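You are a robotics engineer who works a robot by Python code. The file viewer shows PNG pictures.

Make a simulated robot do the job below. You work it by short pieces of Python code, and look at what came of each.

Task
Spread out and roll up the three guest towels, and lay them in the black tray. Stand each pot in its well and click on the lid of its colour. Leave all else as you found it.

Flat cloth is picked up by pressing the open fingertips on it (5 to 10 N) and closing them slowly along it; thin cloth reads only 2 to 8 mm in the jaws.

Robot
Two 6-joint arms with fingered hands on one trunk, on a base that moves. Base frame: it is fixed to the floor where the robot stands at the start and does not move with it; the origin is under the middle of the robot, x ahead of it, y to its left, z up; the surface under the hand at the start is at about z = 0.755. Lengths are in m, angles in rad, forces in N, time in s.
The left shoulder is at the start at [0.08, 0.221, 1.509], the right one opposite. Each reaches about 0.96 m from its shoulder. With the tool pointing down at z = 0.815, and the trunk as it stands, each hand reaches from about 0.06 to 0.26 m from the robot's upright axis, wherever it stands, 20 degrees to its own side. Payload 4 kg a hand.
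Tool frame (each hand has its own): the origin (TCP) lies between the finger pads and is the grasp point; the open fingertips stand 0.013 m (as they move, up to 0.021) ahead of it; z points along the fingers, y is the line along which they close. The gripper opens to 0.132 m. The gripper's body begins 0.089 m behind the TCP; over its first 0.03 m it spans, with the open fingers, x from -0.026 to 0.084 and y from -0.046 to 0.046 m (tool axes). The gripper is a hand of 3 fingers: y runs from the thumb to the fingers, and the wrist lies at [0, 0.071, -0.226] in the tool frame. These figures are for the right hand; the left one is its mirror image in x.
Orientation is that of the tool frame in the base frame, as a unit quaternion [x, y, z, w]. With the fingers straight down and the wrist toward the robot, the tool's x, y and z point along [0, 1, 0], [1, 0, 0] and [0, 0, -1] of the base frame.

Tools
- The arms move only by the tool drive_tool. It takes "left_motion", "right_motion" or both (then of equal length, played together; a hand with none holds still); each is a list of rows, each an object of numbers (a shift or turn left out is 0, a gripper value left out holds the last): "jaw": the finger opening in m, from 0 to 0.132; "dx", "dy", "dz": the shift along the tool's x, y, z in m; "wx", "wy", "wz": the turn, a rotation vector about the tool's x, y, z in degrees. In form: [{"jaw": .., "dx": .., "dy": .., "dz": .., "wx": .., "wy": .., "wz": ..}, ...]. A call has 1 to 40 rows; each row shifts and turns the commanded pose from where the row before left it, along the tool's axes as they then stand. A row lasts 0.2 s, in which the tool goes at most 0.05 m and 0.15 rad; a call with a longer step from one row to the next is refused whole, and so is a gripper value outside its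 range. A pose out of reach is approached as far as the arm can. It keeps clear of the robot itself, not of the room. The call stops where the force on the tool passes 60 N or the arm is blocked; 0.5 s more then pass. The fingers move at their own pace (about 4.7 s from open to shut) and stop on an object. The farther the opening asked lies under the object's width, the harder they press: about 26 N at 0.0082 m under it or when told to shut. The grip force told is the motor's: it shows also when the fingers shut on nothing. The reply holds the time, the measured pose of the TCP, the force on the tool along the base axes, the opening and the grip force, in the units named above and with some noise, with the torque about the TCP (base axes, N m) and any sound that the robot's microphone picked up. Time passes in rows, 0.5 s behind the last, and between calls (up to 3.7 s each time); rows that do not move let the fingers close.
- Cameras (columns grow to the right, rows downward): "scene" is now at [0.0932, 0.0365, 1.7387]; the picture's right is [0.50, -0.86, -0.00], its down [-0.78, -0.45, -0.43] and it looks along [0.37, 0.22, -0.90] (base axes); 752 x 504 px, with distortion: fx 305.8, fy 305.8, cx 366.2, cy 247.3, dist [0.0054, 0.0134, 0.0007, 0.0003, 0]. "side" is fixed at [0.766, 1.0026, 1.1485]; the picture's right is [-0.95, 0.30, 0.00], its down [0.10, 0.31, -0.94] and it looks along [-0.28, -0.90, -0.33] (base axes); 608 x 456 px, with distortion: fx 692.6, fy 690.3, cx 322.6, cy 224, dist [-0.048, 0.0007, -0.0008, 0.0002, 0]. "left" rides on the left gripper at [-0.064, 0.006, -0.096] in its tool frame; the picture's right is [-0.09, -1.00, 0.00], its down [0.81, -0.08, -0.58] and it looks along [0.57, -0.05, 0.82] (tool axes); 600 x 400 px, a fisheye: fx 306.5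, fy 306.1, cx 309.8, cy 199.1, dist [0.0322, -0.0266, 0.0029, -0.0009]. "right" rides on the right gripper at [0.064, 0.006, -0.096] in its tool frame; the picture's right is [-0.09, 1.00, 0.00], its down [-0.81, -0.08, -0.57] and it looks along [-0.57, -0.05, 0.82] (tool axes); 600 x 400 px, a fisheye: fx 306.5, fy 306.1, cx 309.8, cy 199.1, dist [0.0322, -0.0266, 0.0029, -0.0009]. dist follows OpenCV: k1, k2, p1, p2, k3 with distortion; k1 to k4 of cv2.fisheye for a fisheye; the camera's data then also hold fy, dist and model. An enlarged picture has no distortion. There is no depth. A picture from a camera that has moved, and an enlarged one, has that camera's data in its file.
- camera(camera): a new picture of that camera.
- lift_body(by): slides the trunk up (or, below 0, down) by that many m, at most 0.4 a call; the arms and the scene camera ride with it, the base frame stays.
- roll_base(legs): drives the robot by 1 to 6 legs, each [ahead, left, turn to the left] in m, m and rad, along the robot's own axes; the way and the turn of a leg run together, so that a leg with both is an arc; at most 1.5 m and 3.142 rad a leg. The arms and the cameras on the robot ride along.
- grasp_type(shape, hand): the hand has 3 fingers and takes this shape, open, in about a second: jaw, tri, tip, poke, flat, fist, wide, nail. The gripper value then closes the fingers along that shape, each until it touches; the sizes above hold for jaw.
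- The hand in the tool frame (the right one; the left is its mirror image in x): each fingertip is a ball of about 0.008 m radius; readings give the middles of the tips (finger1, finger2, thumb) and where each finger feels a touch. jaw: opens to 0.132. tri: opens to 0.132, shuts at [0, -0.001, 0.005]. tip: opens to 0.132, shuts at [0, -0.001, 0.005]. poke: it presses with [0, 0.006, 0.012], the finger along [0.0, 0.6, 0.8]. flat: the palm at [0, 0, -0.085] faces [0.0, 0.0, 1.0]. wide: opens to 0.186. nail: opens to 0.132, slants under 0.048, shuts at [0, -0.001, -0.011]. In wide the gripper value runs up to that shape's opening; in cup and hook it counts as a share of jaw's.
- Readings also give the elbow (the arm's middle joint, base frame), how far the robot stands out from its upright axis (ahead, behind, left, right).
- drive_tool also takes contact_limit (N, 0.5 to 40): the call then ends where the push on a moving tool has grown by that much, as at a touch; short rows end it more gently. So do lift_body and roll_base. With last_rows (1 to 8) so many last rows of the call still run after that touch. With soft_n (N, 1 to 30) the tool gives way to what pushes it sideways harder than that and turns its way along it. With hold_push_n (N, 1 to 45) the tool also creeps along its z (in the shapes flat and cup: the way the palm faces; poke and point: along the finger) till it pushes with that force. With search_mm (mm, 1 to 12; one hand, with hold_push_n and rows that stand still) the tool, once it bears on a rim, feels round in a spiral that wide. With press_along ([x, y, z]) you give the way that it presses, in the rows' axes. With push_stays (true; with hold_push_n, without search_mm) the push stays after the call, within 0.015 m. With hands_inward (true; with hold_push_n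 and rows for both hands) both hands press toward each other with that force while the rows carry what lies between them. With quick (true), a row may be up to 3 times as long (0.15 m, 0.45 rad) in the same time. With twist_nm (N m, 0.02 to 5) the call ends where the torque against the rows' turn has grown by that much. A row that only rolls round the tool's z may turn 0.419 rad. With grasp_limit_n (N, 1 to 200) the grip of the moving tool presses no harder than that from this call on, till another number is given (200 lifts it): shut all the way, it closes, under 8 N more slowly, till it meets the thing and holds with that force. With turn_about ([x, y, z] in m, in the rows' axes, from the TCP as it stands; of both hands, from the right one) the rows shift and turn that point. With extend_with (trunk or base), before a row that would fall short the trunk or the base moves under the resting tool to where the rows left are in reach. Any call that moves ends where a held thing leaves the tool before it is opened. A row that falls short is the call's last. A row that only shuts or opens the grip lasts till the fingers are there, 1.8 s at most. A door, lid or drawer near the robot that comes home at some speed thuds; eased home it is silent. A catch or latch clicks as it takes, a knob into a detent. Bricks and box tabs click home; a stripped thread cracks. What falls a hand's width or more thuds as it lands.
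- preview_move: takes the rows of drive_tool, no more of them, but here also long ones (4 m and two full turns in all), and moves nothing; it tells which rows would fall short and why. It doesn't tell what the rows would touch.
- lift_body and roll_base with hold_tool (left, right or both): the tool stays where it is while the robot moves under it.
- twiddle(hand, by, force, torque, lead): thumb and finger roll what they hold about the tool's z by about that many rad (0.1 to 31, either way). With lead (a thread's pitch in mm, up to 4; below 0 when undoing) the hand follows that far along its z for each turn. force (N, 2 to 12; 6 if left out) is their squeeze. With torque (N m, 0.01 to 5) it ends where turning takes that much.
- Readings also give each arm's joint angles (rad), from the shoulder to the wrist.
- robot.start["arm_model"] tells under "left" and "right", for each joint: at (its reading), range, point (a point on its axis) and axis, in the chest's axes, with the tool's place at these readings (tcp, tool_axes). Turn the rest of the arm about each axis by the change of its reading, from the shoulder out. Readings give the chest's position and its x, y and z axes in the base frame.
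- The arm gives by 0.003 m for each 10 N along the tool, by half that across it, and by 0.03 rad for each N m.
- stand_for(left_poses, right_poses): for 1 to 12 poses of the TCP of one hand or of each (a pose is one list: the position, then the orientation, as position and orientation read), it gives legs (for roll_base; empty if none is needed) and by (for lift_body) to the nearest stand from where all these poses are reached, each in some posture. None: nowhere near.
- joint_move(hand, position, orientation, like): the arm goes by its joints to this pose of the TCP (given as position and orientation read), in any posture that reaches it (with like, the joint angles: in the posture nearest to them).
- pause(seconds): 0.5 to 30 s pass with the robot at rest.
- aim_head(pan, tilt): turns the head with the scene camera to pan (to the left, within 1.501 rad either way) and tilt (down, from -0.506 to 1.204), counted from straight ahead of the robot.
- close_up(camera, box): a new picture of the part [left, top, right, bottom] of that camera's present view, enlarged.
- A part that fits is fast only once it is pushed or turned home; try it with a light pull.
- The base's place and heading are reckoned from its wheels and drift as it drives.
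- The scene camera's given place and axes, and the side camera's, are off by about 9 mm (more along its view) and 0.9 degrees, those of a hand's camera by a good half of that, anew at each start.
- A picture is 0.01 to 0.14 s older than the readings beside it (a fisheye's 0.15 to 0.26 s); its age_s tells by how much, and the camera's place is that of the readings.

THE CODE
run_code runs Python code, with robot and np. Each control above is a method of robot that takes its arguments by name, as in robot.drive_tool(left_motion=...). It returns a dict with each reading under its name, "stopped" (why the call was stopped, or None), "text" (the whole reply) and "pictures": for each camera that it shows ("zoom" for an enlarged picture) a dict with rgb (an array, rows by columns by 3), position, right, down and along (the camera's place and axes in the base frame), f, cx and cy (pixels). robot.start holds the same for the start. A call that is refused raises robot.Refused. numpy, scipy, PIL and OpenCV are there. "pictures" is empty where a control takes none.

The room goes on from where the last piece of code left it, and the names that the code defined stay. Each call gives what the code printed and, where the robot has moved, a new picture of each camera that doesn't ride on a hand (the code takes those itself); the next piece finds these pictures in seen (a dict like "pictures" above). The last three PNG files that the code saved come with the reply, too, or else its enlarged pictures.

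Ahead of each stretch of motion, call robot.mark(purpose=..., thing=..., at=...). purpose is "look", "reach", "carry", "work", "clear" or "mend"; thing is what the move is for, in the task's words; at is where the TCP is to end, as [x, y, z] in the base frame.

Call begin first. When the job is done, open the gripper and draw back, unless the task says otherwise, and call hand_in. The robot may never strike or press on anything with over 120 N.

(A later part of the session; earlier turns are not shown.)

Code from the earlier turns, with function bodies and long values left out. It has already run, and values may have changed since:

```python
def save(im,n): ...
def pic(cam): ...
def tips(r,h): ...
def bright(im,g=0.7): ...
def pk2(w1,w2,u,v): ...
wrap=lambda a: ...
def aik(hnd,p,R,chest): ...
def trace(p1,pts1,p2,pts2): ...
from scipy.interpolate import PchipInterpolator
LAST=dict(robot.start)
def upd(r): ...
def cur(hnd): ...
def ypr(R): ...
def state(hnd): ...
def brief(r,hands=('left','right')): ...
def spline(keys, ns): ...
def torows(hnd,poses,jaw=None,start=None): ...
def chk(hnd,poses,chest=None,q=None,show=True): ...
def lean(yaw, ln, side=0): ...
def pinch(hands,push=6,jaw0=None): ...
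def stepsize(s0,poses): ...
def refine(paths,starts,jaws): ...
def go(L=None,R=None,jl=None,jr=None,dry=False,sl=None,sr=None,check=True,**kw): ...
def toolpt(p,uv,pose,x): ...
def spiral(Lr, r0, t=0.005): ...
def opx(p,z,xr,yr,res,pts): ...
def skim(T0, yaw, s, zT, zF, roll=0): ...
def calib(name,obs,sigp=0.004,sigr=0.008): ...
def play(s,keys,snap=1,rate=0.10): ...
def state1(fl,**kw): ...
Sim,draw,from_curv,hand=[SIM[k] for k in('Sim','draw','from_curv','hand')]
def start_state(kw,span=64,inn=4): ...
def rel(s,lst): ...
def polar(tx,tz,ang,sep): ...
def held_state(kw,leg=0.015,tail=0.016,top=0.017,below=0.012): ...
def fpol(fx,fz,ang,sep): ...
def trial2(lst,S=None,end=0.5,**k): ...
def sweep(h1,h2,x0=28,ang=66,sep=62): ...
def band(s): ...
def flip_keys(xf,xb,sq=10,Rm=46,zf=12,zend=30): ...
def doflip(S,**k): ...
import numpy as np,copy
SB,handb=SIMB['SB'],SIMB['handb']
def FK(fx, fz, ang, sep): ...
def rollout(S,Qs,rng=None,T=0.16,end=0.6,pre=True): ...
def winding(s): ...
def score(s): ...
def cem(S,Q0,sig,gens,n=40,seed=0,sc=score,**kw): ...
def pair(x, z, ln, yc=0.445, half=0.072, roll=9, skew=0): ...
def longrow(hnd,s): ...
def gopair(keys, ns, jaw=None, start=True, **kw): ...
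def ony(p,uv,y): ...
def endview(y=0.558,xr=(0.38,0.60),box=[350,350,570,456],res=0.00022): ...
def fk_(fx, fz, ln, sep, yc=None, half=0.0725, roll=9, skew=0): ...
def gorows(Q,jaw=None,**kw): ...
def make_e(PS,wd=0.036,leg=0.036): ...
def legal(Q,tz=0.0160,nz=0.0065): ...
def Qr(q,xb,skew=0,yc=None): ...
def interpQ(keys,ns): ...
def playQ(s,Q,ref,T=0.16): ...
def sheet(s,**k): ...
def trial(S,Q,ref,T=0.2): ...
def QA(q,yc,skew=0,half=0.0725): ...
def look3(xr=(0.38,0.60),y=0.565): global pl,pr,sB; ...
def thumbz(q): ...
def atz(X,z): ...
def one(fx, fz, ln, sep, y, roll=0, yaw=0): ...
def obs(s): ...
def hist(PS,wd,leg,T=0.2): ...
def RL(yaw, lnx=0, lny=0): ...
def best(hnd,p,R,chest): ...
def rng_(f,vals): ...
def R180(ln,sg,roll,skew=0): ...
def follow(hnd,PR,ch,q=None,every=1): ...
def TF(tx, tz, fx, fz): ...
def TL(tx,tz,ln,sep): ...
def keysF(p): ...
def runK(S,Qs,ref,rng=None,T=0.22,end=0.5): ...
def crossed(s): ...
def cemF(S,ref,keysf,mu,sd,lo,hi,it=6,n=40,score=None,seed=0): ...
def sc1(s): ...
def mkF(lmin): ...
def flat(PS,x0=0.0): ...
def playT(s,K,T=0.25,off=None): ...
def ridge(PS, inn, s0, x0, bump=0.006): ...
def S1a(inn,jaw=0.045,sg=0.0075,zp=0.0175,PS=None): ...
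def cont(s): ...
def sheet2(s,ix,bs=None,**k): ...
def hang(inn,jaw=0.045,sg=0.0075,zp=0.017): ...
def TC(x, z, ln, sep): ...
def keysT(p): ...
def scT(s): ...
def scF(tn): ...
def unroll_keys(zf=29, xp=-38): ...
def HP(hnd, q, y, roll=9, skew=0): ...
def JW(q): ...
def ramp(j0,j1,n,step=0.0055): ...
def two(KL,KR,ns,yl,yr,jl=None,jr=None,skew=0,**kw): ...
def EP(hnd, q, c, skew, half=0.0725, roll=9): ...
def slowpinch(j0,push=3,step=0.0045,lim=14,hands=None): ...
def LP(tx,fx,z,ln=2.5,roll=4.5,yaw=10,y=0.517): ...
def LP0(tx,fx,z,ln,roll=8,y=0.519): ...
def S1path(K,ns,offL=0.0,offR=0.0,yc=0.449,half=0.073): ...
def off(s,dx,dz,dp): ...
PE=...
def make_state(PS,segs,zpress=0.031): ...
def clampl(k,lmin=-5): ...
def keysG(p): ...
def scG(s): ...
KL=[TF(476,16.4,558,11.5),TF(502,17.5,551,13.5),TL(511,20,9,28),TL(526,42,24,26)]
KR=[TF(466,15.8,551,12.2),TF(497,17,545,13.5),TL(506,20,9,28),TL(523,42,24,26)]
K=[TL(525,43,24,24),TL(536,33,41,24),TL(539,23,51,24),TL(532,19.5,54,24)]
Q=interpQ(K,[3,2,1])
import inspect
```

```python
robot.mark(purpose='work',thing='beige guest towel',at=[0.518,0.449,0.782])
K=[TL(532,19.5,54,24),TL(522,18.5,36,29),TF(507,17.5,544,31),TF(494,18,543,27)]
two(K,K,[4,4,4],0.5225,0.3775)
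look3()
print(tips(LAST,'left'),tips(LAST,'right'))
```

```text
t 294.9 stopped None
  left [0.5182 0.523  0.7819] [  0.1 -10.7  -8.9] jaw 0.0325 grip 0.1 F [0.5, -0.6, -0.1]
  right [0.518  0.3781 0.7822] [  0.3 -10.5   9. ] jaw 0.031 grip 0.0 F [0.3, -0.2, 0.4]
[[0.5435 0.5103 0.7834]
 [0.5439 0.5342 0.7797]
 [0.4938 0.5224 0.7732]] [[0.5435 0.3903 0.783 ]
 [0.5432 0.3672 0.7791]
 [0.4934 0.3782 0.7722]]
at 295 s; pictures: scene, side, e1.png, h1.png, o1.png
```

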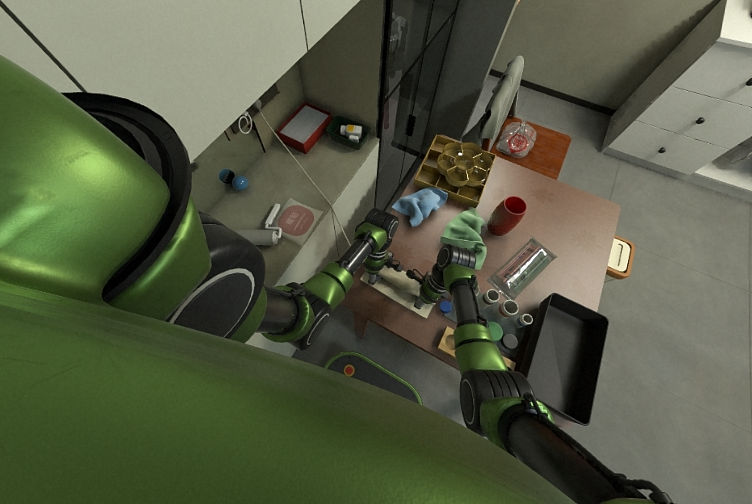

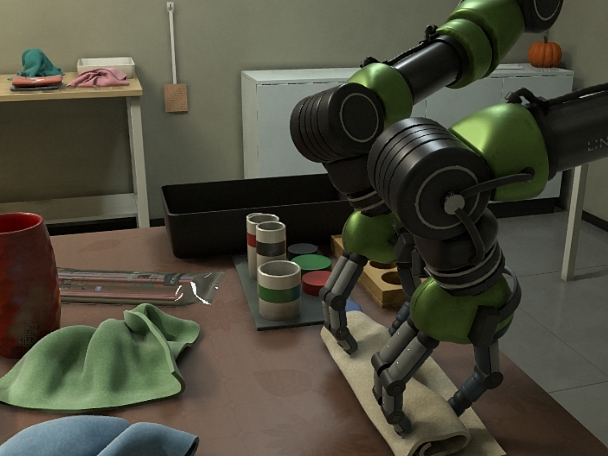

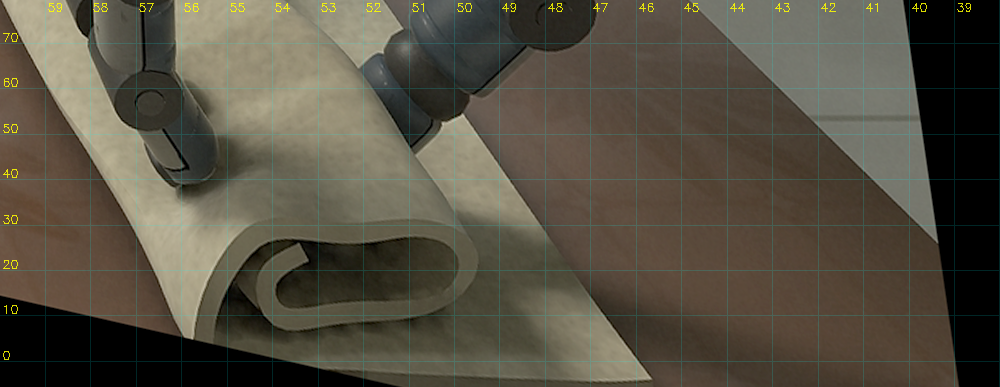

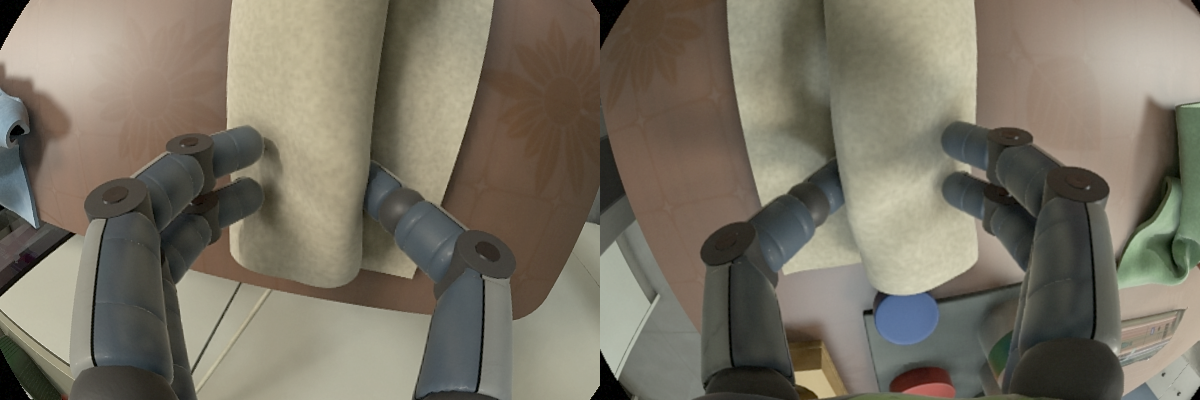

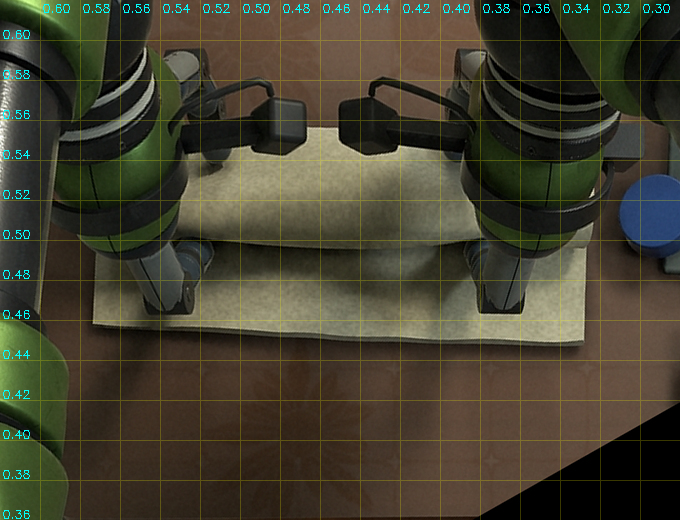

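```python
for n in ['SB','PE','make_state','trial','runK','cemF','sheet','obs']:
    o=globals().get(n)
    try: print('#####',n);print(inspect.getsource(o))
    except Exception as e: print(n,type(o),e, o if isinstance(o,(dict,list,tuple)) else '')
import os,shutil
print(os.cpu_count(),shutil.which('gcc'),shutil.which('cc'),os.getcwd(),os.listdir('.')[:60])
```

```text
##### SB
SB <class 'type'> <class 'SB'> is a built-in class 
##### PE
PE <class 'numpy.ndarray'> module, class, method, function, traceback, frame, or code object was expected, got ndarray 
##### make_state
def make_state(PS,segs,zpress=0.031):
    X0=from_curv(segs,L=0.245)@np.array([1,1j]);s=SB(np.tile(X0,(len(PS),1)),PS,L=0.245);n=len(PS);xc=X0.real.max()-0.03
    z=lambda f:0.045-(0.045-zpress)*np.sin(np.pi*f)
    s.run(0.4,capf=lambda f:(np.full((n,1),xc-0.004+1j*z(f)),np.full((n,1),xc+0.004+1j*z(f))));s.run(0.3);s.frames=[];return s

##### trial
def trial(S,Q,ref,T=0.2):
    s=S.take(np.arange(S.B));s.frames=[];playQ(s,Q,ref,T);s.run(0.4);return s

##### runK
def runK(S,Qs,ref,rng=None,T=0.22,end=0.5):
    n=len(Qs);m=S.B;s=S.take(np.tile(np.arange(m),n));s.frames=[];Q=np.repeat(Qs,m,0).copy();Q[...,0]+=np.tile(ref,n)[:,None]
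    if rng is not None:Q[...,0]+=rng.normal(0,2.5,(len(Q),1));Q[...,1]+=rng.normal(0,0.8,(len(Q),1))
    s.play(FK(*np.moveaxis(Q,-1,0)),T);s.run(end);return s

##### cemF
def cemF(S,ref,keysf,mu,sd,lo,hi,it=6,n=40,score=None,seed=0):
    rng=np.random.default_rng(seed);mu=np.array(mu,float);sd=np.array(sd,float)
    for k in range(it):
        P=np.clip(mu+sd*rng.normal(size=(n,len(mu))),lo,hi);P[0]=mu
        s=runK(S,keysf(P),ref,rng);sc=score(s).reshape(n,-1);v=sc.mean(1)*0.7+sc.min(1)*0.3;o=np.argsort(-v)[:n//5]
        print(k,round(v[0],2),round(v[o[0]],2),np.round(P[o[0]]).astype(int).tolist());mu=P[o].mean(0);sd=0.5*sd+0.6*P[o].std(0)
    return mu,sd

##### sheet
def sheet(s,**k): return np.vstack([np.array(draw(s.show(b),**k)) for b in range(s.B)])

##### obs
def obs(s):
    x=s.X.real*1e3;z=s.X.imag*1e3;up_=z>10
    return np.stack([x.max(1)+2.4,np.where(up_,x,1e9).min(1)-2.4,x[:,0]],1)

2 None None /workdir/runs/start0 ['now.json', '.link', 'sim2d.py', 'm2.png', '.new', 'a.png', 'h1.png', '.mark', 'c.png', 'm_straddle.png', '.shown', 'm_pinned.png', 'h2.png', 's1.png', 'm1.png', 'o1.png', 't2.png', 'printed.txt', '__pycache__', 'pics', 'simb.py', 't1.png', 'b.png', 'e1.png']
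at 295 s; pictures: none, as the robot has not moved
```

```python
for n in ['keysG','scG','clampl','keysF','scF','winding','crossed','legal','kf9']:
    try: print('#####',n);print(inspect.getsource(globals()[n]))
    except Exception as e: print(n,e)
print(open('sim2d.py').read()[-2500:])
save(endview(0.572,(0.44,0.60),box=[370,380,520,456],res=0.00016),'e1.png')
```

```text
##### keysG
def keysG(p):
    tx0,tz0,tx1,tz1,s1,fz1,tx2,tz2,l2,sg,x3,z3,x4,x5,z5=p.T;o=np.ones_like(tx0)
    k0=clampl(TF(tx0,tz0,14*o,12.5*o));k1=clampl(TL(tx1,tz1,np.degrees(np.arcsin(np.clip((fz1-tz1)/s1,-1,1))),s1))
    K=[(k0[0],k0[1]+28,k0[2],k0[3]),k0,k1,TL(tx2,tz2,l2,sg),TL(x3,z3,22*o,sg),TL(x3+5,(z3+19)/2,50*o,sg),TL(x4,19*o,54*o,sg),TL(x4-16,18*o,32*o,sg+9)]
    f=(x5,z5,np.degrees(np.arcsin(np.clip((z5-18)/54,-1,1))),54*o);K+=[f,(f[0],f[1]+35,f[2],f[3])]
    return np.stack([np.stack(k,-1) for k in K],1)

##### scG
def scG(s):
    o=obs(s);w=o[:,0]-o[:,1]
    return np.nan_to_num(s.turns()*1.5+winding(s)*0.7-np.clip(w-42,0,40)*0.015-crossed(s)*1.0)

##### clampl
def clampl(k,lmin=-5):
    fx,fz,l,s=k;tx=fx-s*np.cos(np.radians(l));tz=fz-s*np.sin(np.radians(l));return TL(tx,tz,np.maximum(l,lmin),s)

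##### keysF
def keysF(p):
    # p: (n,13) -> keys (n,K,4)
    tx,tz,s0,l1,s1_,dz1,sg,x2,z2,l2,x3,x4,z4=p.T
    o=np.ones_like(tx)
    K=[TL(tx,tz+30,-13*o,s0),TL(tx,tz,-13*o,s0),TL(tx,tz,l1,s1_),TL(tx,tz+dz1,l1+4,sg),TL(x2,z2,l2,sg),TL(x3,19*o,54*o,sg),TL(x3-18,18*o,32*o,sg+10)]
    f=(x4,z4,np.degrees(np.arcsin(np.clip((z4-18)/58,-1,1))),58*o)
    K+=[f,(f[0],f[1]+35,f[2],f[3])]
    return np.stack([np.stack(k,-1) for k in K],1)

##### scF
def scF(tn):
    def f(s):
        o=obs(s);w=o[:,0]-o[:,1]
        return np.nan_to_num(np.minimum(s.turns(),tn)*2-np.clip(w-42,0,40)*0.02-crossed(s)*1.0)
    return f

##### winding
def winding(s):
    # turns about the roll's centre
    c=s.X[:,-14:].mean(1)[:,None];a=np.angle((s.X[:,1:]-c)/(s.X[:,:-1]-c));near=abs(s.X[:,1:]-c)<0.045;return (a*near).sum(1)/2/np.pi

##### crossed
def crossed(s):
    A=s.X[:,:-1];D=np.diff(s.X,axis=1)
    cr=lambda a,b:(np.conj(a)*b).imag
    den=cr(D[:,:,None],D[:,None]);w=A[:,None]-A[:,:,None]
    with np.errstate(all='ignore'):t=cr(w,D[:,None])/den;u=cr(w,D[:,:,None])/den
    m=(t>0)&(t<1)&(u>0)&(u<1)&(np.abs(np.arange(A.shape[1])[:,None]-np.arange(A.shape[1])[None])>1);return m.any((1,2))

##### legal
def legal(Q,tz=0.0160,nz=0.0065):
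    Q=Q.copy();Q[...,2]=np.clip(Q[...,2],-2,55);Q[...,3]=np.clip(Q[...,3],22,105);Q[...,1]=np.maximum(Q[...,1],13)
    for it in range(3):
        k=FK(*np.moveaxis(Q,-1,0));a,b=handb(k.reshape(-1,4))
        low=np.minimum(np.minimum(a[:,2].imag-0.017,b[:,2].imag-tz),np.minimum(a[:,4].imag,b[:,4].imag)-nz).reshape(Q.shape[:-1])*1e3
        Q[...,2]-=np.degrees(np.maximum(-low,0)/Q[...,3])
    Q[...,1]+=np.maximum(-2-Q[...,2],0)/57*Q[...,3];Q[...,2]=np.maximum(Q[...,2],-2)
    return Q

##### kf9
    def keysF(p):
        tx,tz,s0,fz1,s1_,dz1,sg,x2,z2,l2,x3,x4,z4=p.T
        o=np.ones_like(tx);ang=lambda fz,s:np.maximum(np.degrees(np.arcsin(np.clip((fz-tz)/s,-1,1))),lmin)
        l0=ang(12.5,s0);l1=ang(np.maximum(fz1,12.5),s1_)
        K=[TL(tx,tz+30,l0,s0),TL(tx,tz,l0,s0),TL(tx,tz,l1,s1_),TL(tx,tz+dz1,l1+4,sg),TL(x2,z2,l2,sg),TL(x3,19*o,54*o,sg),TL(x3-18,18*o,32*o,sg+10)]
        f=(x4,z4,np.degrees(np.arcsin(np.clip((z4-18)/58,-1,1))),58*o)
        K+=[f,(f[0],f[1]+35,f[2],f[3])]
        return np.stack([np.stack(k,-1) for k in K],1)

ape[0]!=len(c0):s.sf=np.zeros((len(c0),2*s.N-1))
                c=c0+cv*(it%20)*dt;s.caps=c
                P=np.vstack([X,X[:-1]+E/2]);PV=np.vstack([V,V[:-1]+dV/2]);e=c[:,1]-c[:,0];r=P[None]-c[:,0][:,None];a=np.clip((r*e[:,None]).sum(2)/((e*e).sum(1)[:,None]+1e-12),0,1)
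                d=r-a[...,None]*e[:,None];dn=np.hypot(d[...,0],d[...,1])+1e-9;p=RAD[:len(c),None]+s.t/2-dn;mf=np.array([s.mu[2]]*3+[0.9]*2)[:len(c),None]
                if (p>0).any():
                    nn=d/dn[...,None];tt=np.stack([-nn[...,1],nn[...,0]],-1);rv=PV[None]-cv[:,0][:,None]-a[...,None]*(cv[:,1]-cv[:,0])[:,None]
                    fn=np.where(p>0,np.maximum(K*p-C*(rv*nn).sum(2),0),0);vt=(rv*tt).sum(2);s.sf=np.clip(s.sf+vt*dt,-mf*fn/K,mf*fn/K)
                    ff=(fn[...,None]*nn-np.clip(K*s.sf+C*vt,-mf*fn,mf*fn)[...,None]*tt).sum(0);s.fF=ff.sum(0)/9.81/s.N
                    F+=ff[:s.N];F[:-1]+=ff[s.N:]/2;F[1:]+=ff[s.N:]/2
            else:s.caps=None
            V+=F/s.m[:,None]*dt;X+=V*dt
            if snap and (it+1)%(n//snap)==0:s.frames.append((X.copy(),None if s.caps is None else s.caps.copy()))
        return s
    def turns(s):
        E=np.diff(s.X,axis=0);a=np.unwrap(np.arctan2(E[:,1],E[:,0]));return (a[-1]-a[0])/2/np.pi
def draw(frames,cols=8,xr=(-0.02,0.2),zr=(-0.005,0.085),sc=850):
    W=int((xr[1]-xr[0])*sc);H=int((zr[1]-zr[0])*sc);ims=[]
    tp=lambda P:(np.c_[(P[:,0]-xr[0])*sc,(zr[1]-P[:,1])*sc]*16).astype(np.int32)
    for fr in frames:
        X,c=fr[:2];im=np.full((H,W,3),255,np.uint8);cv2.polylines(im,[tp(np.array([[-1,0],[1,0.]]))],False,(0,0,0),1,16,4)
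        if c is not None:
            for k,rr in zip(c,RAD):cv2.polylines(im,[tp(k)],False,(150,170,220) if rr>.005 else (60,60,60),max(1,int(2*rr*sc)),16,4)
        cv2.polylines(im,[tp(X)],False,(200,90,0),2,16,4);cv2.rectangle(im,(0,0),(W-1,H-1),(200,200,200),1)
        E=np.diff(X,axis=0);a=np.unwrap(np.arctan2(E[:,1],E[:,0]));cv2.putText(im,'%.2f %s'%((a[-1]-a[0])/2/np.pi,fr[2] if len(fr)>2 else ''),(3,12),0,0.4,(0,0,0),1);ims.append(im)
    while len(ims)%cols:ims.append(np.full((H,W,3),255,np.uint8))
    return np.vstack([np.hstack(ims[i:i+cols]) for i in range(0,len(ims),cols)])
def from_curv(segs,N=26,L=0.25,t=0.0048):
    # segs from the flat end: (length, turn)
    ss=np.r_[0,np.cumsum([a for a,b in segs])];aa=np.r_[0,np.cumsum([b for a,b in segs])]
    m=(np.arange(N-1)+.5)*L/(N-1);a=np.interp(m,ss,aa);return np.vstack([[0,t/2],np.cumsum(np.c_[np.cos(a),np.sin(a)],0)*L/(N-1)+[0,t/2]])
at 295 s; pictures: e1.png
```

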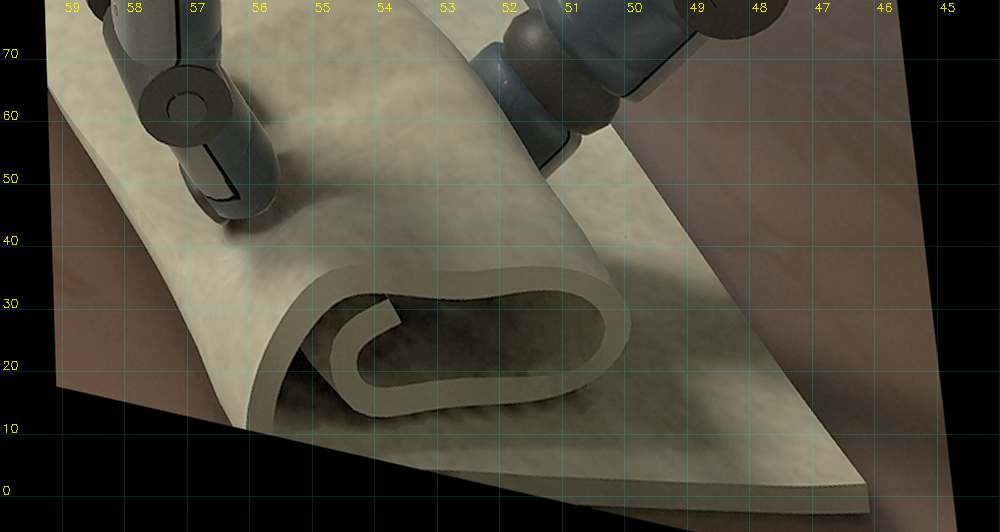

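```python
import time
t0=time.time()
S=make_state(PE,[(0.084,0),(0.045,np.pi),(0.032,0),(0.030,np.pi),(0.028,0),(0.026,0.85*np.pi)],zpress=0.036)
print(np.round(obs(S)),np.round(S.turns(),2),np.round(winding(S),2),time.time()-t0)
ref=obs(S)[:,0]
def cand(K):return np.array(K,float)
# pinned flip, as last time (relative to the rear)
KA=[TF(-50,45,21,41),TF(-50,18,21,13.5),TF(-50,18,-26,14),TL(-45,22,5,25),TL(-23,35,11,25),TL(9,47,22,25),TL(16,39,42,25),TL(10,27,54,25),TL(-13,19.5,54,25),TL(-23,18.5,36,30),TF(-38,17.5,-1,32),TF(-51,18,-2,29),TF(-51,58,-2,69)]
s=trial(S,cand(KA),ref);print(np.round(obs(s)),np.round(s.turns(),2),np.round(winding(s),2),time.time()-t0)
save(sheet(s,cols=14,xr=(-0.02,0.14),sc=700),'m1.png')
```

```text
[[108.  46.  -0.]
 [107.  46.   0.]
 [108.  46.  -0.]
 [108.  46.  -0.]
 [108.  46.   0.]
 [108.  46.  -0.]] [1.18 1.21 1.17 1.21 1.19 1.19] [1.52 1.53 1.52 1.53 1.53 1.52] 0.3035578727722168
[[131.  69.  63.]
 [132.  68.  66.]
 [134.  71.  67.]
 [131.  67.  66.]
 [130.  67.  67.]
 [131.  70.  64.]] [1.48 1.51 1.48 1.53 1.55 1.48] [1.93 1.93 1.92 1.94 1.94 1.93] 1.7962753772735596
at 295 s; pictures: m1.png
```

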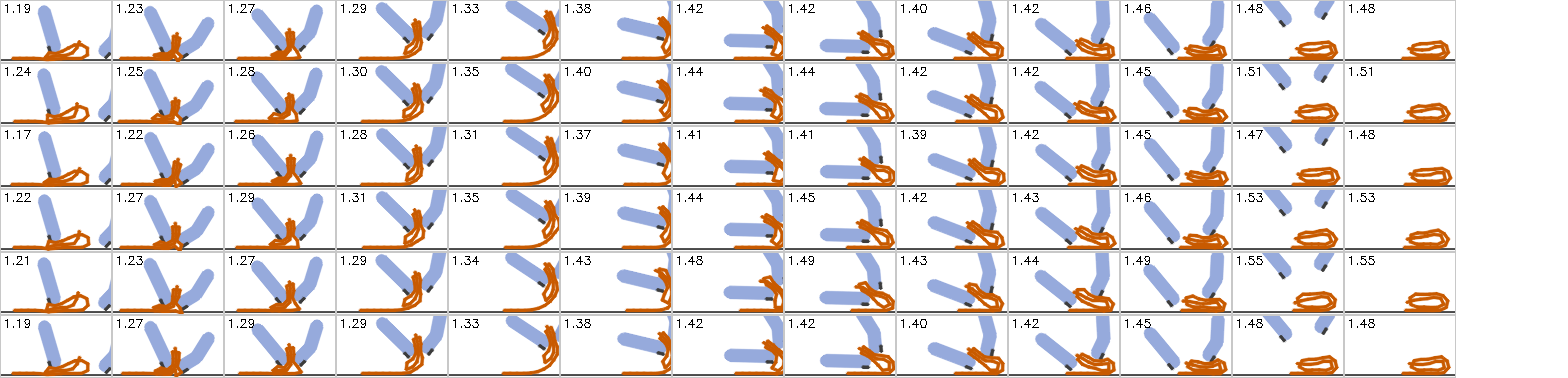

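```python
def from_pts(P,N=26,L=0.245):
    P=np.array(P,float)/1e3;from scipy.interpolate import CubicSpline
    d=np.r_[0,np.cumsum(np.hypot(*np.diff(P,axis=0).T))];cs=PchipInterpolator(d,P,axis=0);q=cs(np.linspace(0,d[-1],600));l=np.r_[0,np.cumsum(np.hypot(*np.diff(q,axis=0).T))]
    print('len',l[-1]);u=np.linspace(0,l[-1],N);q=np.c_[np.interp(u,l,q[:,0]),np.interp(u,l,q[:,1])]@np.array([1,1j])
    E=np.diff(q);E*=L/(N-1)/abs(E);return np.r_[0,np.cumsum(E)]+1j*q[0].imag
def settle(PS,X0,zpress=0.034):
    s=SB(np.tile(X0,(len(PS),1)),PS,L=0.245);n=len(PS)
    E=np.diff(s.X,axis=1);th=np.angle(E[:,1:]*E[:,:-1].conj());s.tp=th.copy()
    s.run(0.5);s.frames=[];return s
X0=from_pts([(0,2.4),(40,2.4),(84,2.4),(94,5),(98,13),(94,25),(84,31),(66,29),(48,30),(40,26),(38,20),(41,13),(48,9),(62,8),(76,8),(83,11),(84,18),(79,23),(72,25)])
S=settle(PE,X0);ref=obs(S)[:,0]
print(np.round(obs(S)),np.round(S.turns(),2),np.round(winding(S),2))
s=trial(S,cand(KA),ref);print(np.round(obs(s)),np.round(s.turns(),2),np.round(winding(s),2))
S.run(0.01);save(np.vstack([np.array(draw([S.show(b)[-1] for b in range(6)],cols=6,xr=(-0.02,0.14),sc=1500))]),'m2.png');S.frames=[]
```

```text
len 0.25381556653816617
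[[100.  38.  -0.]
 [ 98.  37.  -0.]
 [107.  44.  -0.]
 [ 99.  37.  -0.]
 [101.  39.  -0.]
 [ 99.  37.  -0.]] [1.31 1.31 1.18 1.33 1.28 1.35] [1.5  1.5  1.46 1.51 1.49 1.51]
[[128.  62.  71.]
 [123.  58.  69.]
 [138.  70.  74.]
 [124.  60.  73.]
 [124.  59.  69.]
 [124.  58.  67.]] [1.55 1.57 1.51 1.58 1.55 1.55] [1.93 1.91 1.75 1.91 1.91 1.92]
at 295 s; pictures: m2.png
```

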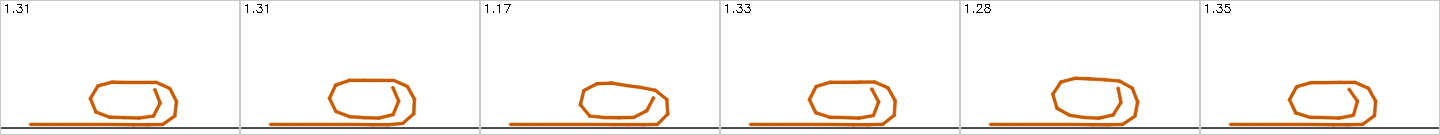

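```python
S4=S.take(np.array([0,1,3,5]));S4.ref=obs(S4)[:,0]
def extent(s):
    x=s.X.real*1e3;z=s.X.imag*1e3;o=obs(s);return o[:,0]-o[:,1],z.max(1)+2.4
def scW(s):
    w,h=extent(s)
    return np.nan_to_num(0.7*s.turns()+0.3*winding(s)-0.008*np.maximum(np.maximum(w,h)-45,0)-crossed(s)*1.0-2*np.maximum(abs(s.slide)-0.04,0),nan=-1)
Q0=cand([TF(-70,16,12,13),TF(-62,16,-10,14),TF(-55,16,-25,18),TL(-55,17,25,27),TL(-55,18,45,27),TL(-55,18,54,27),TL(-66,18,36,34),TF(-80,17,-42,40),TF(-90,17,-50,30)])
t0=time.time();mu1,sd1=cem(S4,Q0,np.array([7,5,10,7.]),6,n=40,sc=scW);print(time.time()-t0);print(np.round(mu1))
```

```text
[[0.8  1.27 1.39 1.41 1.4  1.61]
 [1.47 1.51 1.55 1.59 1.56 1.61]]
24.43393111228943
[[ 24.  17.  -1.  88.]
 [ -7.  16.  -1.  64.]
 [-31.  19.   3.  45.]
 [-35.  33.  22.  35.]
 [-39.  39.  47.  26.]
 [-37.  42.  48.  26.]
 [-28.  38.  33.  30.]
 [-36.  35.  18.  59.]
 [-44.  25.   4.  58.]]
at 295 s; pictures: none, as the robot has not moved
```

```python
t0=time.time();mu1,sd1=cem(S4,mu1,np.array([6,4,8,6.]),25,n=40,sc=scW,seed=1);print(time.time()-t0);print(np.round(mu1))
s=rollout(S4,mu1[None]);print(np.round(obs(s)),np.round(s.turns(),2),np.round(winding(s),2),np.round(extent(s)))
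save(sheet(s,cols=12,xr=(-0.04,0.13),sc=750),'m1.png')
```

```text
[[1.26 1.51 1.54 1.45 1.44 1.63 1.64 1.62 1.61 1.6  1.63 1.63 1.62 1.61
  1.73 1.7  1.63 1.74 1.65 1.62 1.78 1.81 1.77 1.77 1.67]
 [1.53 1.51 1.59 1.55 1.6  1.63 1.64 1.62 1.62 1.62 1.72 1.74 1.66 1.77
  1.95 1.79 1.8  1.78 1.73 1.75 1.83 1.9  1.87 1.81 1.93]]
105.21726846694946
[[ 20.  22.   1.  83.]
 [ -1.  17.  -0.  68.]
 [-28.  15.  -1.  53.]
 [-43.  30.  15.  45.]
 [-52.  44.  34.  30.]
 [-32.  41.  44.  32.]
 [-18.  38.  23.  46.]
 [-58.  41.  16.  78.]
 [-75.  34.   1.  66.]]
[[ 52.  -5.  -6.]
 [ 54.  -4.  -2.]
 [ 57.   1.   1.]
 [ 43. -15. -15.]] [1.9  2.   2.01 2.02] [2.27 2.36 2.36 2.41] [[57. 58. 55. 58.]
 [36. 35. 37. 32.]]
at 295 s; pictures: m1.png
```

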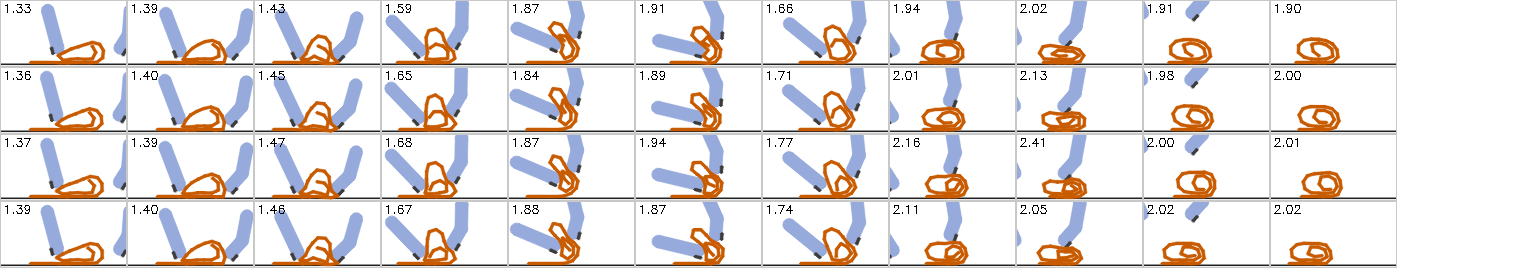

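```python
S.ref=obs(S)[:,0]
S5=S.take(np.array([0,1,3,4,5]));S5.ref=obs(S5)[:,0]
t0=time.time();mu2,sd2=cem(S5,mu1,np.array([4,3,6,4.]),35,n=40,sc=scW,seed=2,T=0.2);print(time.time()-t0);print(np.round(mu2))
rng=np.random.default_rng(5)
s=rollout(S,np.repeat(mu2[None],4,0),rng,T=0.35);print(np.round(s.turns(),2).reshape(4,-1),np.round(extent(s)[0]).reshape(4,-1))
s=rollout(S,mu2[None],T=0.35);print(np.round(obs(s)),np.round(s.turns(),2),np.round(winding(s),2),np.round(extent(s)))
save(sheet(s,cols=12,xr=(-0.04,0.13),sc=750),'m1.png')
```

```text
[[1.94 1.73 1.74 1.36 1.61 1.95 1.88 1.69 1.94 1.85 1.73 1.74 1.82 1.72
  1.77 1.84 1.8  1.59 1.7  1.55 1.8  1.74 1.92 1.91 1.92 1.93 1.73 1.86
  1.79 1.93 1.92 1.93 1.94 1.94 1.93]
 [1.94 1.78 1.77 1.77 1.83 1.95 1.93 1.81 1.94 1.93 1.93 1.85 1.92 1.95
  1.87 1.84 1.93 1.86 1.92 1.94 1.92 1.9  1.92 1.91 1.92 1.93 1.94 1.94
  1.94 1.94 1.94 1.94 1.94 1.94 1.94]]
208.4693431854248
[[ 14.  23.   3.  76.]
 [ -9.  18.   1.  65.]
 [-39.  14.  -2.  55.]
 [-51.  19.   3.  48.]
 [-54.  49.  47.  31.]
 [-25.  46.  46.  30.]
 [-11.  38.  28.  46.]
 [-49.  41.  16.  75.]
 [-76.  34.  13.  54.]]
[[2.01 1.97 1.07 2.01 2.06 2.02]
 [2.02 1.97 1.26 2.01 2.05 2.02]
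 [2.   2.   1.08 2.01 2.08 2.02]
 [2.01 1.97 1.06 2.01 1.97 1.79]] [[55. 56. 53. 56. 55. 56.]
 [56. 56. 51. 57. 55. 57.]
 [55. 57. 50. 57. 55. 57.]
 [55. 56. 52. 56. 55. 57.]]
[[ 47.  -9. -15.]
 [ 50.  -6.  -7.]
 [ 56.   8. -26.]
 [ 45. -11. -14.]
 [ 53.  -2.  -6.]
 [ 44. -13. -17.]] [2.01 1.98 1.06 2.01 1.97 2.02] [2.41 2.37 0.69 2.39 2.35 2.42] [[56. 56. 49. 56. 55. 56.]
 [32. 35. 32. 34. 36. 31.]]
at 295 s; pictures: m1.png
```

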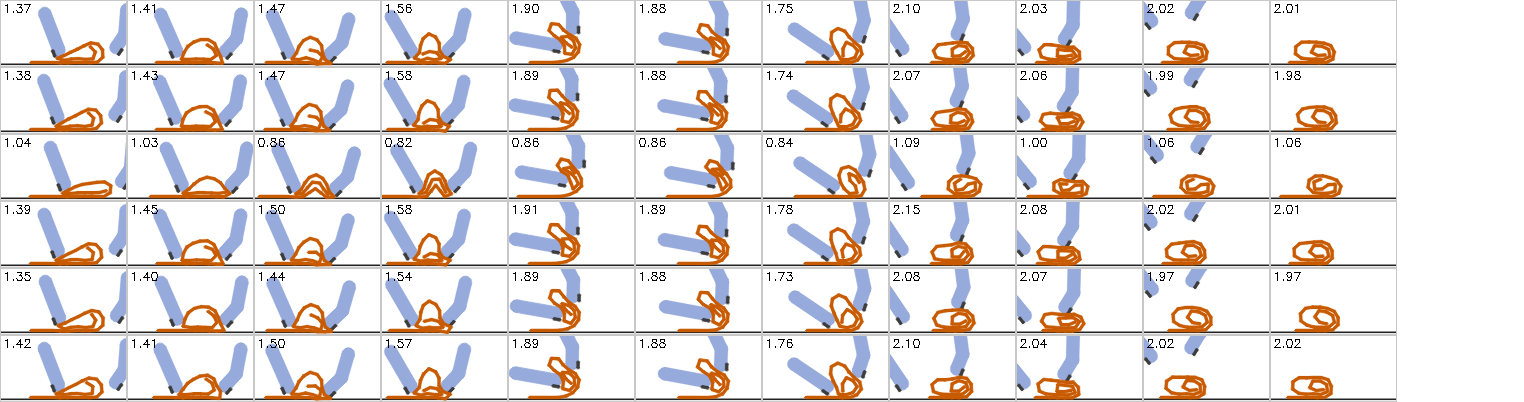

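```python
def ev(S,K,show=None,T=0.3,n=3,end=0.6):
    rng=np.random.default_rng(1);s=runK(S,np.repeat(cand(K)[None],n,0),S.ref,rng,T=T,end=end)
    print('turns',np.round(s.turns(),2).reshape(n,-1).tolist(),'w',np.round(extent(s)[0].mean()),'h',np.round(extent(s)[1].mean()),'rear,front,end',np.round(np.median(obs(s)-np.tile(S.ref,n)[:,None],0)))
    if show:save(np.vstack([np.array(draw(s.show(b),cols=len(K),xr=(-0.04,0.13),sc=int(1550/len(K)/0.17))) for b in range(S.B)]),show)
    return s
pre=[TF(-65,18,-16,32),TF(-65,18,-7,46),TF(-65,18,17,38),TF(-65,18,16,19),TF(-72,17,-8,17),TF(-80,16.5,-26,15),TF(-84,16.5,-38,19)]
V1=pre+[TL(-67,26,47,31),TL(-38,24,46,30),(-3,38,28,46),(-41,41,16,75),(-68,34,13,54),(-68,70,13,54)]
V2=pre+[TL(-67,26,47,31),TL(-60,22,50,31),(-30,38,28,46),(-55,41,16,70),(-75,34,13,54),(-75,70,13,54)]
V3=pre+[TL(-67,26,47,31),TL(-45,20,54,31),TL(-60,18,40,40),(-45,38,18,62),(-50,32,13,62),(-50,70,13,62)]
ev(S5,V1,'m1.png');ev(S5,V2);ev(S5,V3,'m2.png')
R_=559
KK=[(q[0]+R_,)+tuple(q[1:]) for q in V1];two(KK,KK,[2,2,2,3,3,2,6,3,3,4,3,1],0.5225,0.3775,dry=True)
```

```text
turns [[1.58, 1.71, 1.85, 1.06, 1.62], [1.61, 1.46, 1.94, 1.56, 1.12], [1.56, 1.73, 1.61, 1.57, 1.59]] w 61.0 h 34.0 rear,front,end [ -36.  -97. -109.]
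turns [[1.56, 1.74, 1.76, 1.05, 1.6], [1.61, 1.45, 1.77, 1.52, 1.11], [1.55, 1.68, 1.61, 1.55, 1.6]] w 62.0 h 34.0 rear,front,end [ -46. -106. -117.]
turns [[1.48, 1.35, 1.41, 1.07, 1.56], [1.53, 1.15, 1.39, 1.49, 1.1], [1.47, 1.32, 1.56, 1.5, 1.48]] w 62.0 h 39.0 rear,front,end [ -28.  -89. -110.]
left margin,row,joint (np.float64(0.05), 12, 4) max step 0.16 end q [-0.07 -0.12  1.6   0.16 -1.95  0.02]
right margin,row,joint (np.float64(0.2), 35, 4) max step 0.20 end q [-0.55  0.04  1.43  0.36 -1.81  0.51]
36 rows; every row is in reach
left fingertips at the last pose, as now bent (base frame): [[0.489, 0.51, 0.827], [0.489, 0.533, 0.823], [0.44, 0.522, 0.815]]
right fingertips at the last pose, as now bent (base frame): [[0.489, 0.39, 0.826], [0.489, 0.366, 0.822], [0.439, 0.378, 0.813]]
at 295 s; pictures: scene, side, m1.png, m2.png
```

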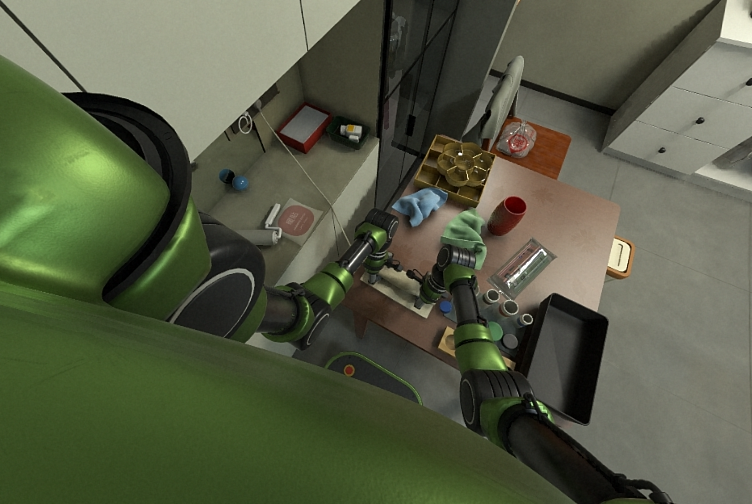

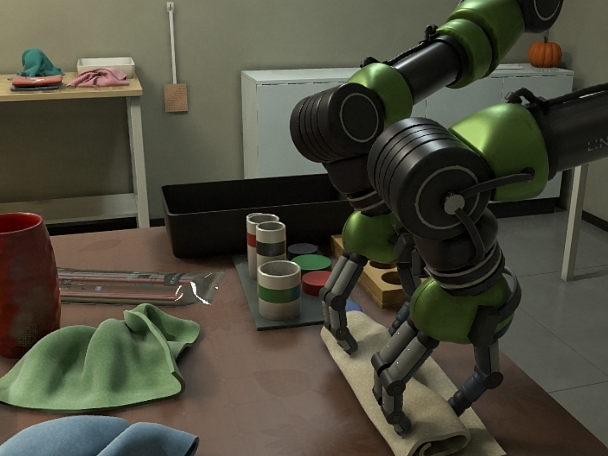

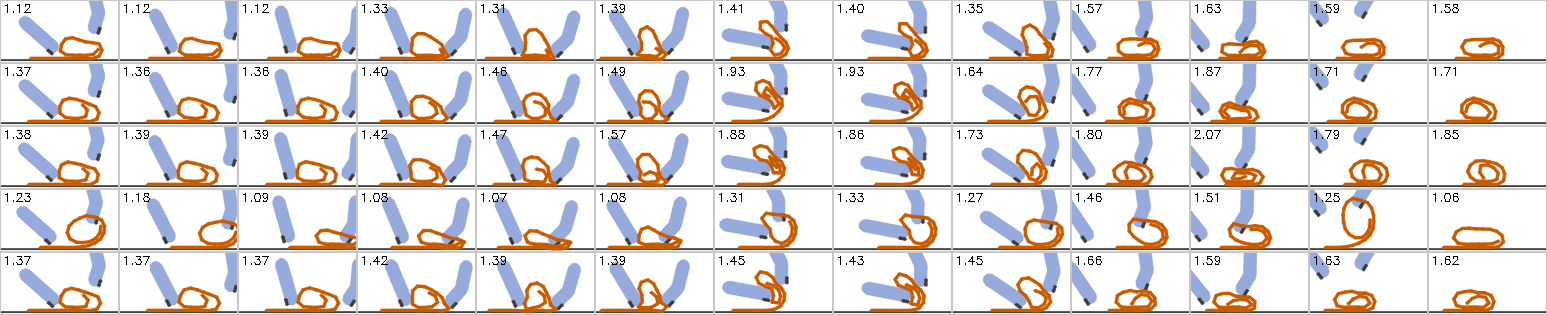

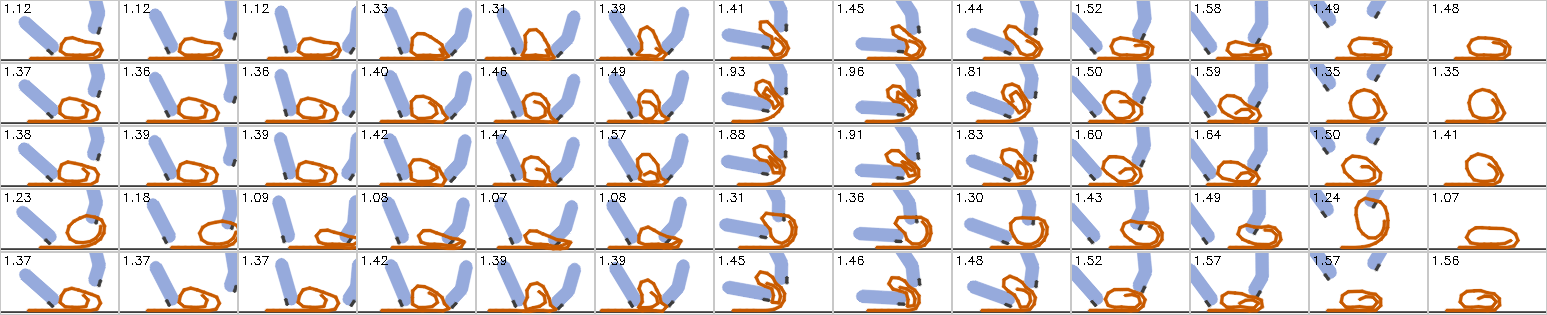

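```python
def VK(tx=-60,tz=19,fz=15,s3=46,sg=31,sl=20):
    return [TF(tx,tz+35,18,55),TF(tx,tz,18,20),TF(tx-sl*0.3,tz-1,-5-sl*0.3,fz+2),TF(tx-sl*0.7,tz-2,tx+55-sl*0.7-8,fz),TF(tx-sl,tz-2,tx-sl+s3-4,fz+4),TL(tx-sl+20,26,47,sg),TL(tx-sl+48,24,46,sg),(tx-sl+82,38,28,46),(tx-sl+44,41,16,75),(tx-sl+17,34,13,54),(tx-sl+17,70,13,54)]
for tx in(-66,-62,-58,-54,-50):
    print(tx);ev(S,VK(tx),n=2)
print('cem');ev(S,[tuple(mu2[0]+[0,40,0,0])]+[tuple(q) for q in mu2]+[tuple(mu2[-1]+[0,35,0,0])],n=2)
ev(S,VK(-58),'m1.png',n=1);
```

```text
-66
turns [[1.6, 2.03, 1.36, 1.95, 2.03, 1.92], [1.66, 2.03, 1.1, 1.87, 2.07, 2.0]] w 57.0 h 34.0 rear,front,end [-37. -94. -99.]
-62
turns [[1.75, 1.97, 1.1, 2.03, 1.98, 1.97], [1.59, 1.97, 1.07, 1.99, 2.02, 2.0]] w 57.0 h 35.0 rear,front,end [-30. -87. -83.]
-58
turns [[1.61, 1.83, 1.0, 1.98, 1.85, 1.86], [1.85, 1.84, 1.0, 1.93, 1.61, 1.84]] w 61.0 h 34.0 rear,front,end [-26. -86. -82.]
-54
turns [[1.6, 1.31, 1.01, 1.96, 1.83, 1.49], [1.61, 1.37, 1.01, 1.37, 1.84, 1.19]] w 61.0 h 36.0 rear,front,end [ -33.  -95. -112.]
-50
turns [[1.09, 1.2, 1.0, 1.29, 1.11, 1.16], [1.19, 1.18, 1.0, 1.23, 1.11, 1.18]] w 65.0 h 31.0 rear,front,end [ -46. -109. -148.]
cem
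turns [[1.86, 1.99, 1.21, 2.02, 2.03, 1.96], [1.86, 1.99, 1.16, 2.01, 2.08, 2.02]] w 55.0 h 35.0 rear,front,end [ -47. -103. -106.]
turns [[1.62, 1.83, 1.0, 1.98, 1.85, 1.67]] w 61.0 h 34.0 rear,front,end [-36. -96. -95.]
at 295 s; pictures: m1.png
```

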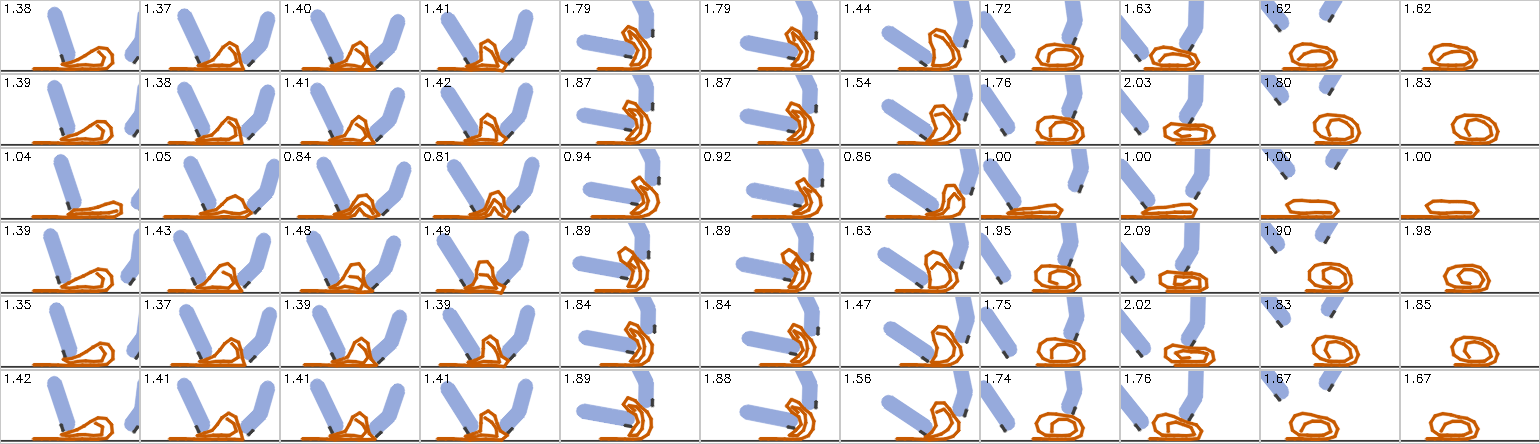

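```python
robot.mark(purpose='work',thing='beige guest towel',at=[0.495,0.449,0.777])
K=[TF(494,18,543,27),TF(490,30,550,46),TF(496,42,577,42),TF(496,19,577,20)]
two(K,K,[3,3,3],0.5225,0.3775,grasp_limit_n=8)
save(endview(0.572,(0.42,0.60),box=[370,370,540,456],res=0.00018),'e1.png')
pl=pic('left');pr=pic('right');save(np.hstack([bright(pl['rgb']),bright(pr['rgb'])]),'h1.png')
print(tips(LAST,'left'),tips(LAST,'right'))
```

```text
t 297.3 stopped None
  left [0.5364 0.5224 0.7805] [ 0.1 -0.3 -8.9] jaw 0.0648 grip 0.0 F [0.5, -0.3, 0.7]
  right [0.5366 0.3774 0.7793] [-0.1 -0.7  8.8] jaw 0.0639 grip 0.0 F [0.2, 0.4, 0.3]
[[0.5763 0.5097 0.7771]
 [0.5775 0.5341 0.7747]
 [0.4949 0.521  0.7758]] [[0.576  0.3897 0.7766]
 [0.5769 0.3657 0.7733]
 [0.4956 0.3781 0.7751]]
at 297 s; pictures: scene, side, e1.png, h1.png
```

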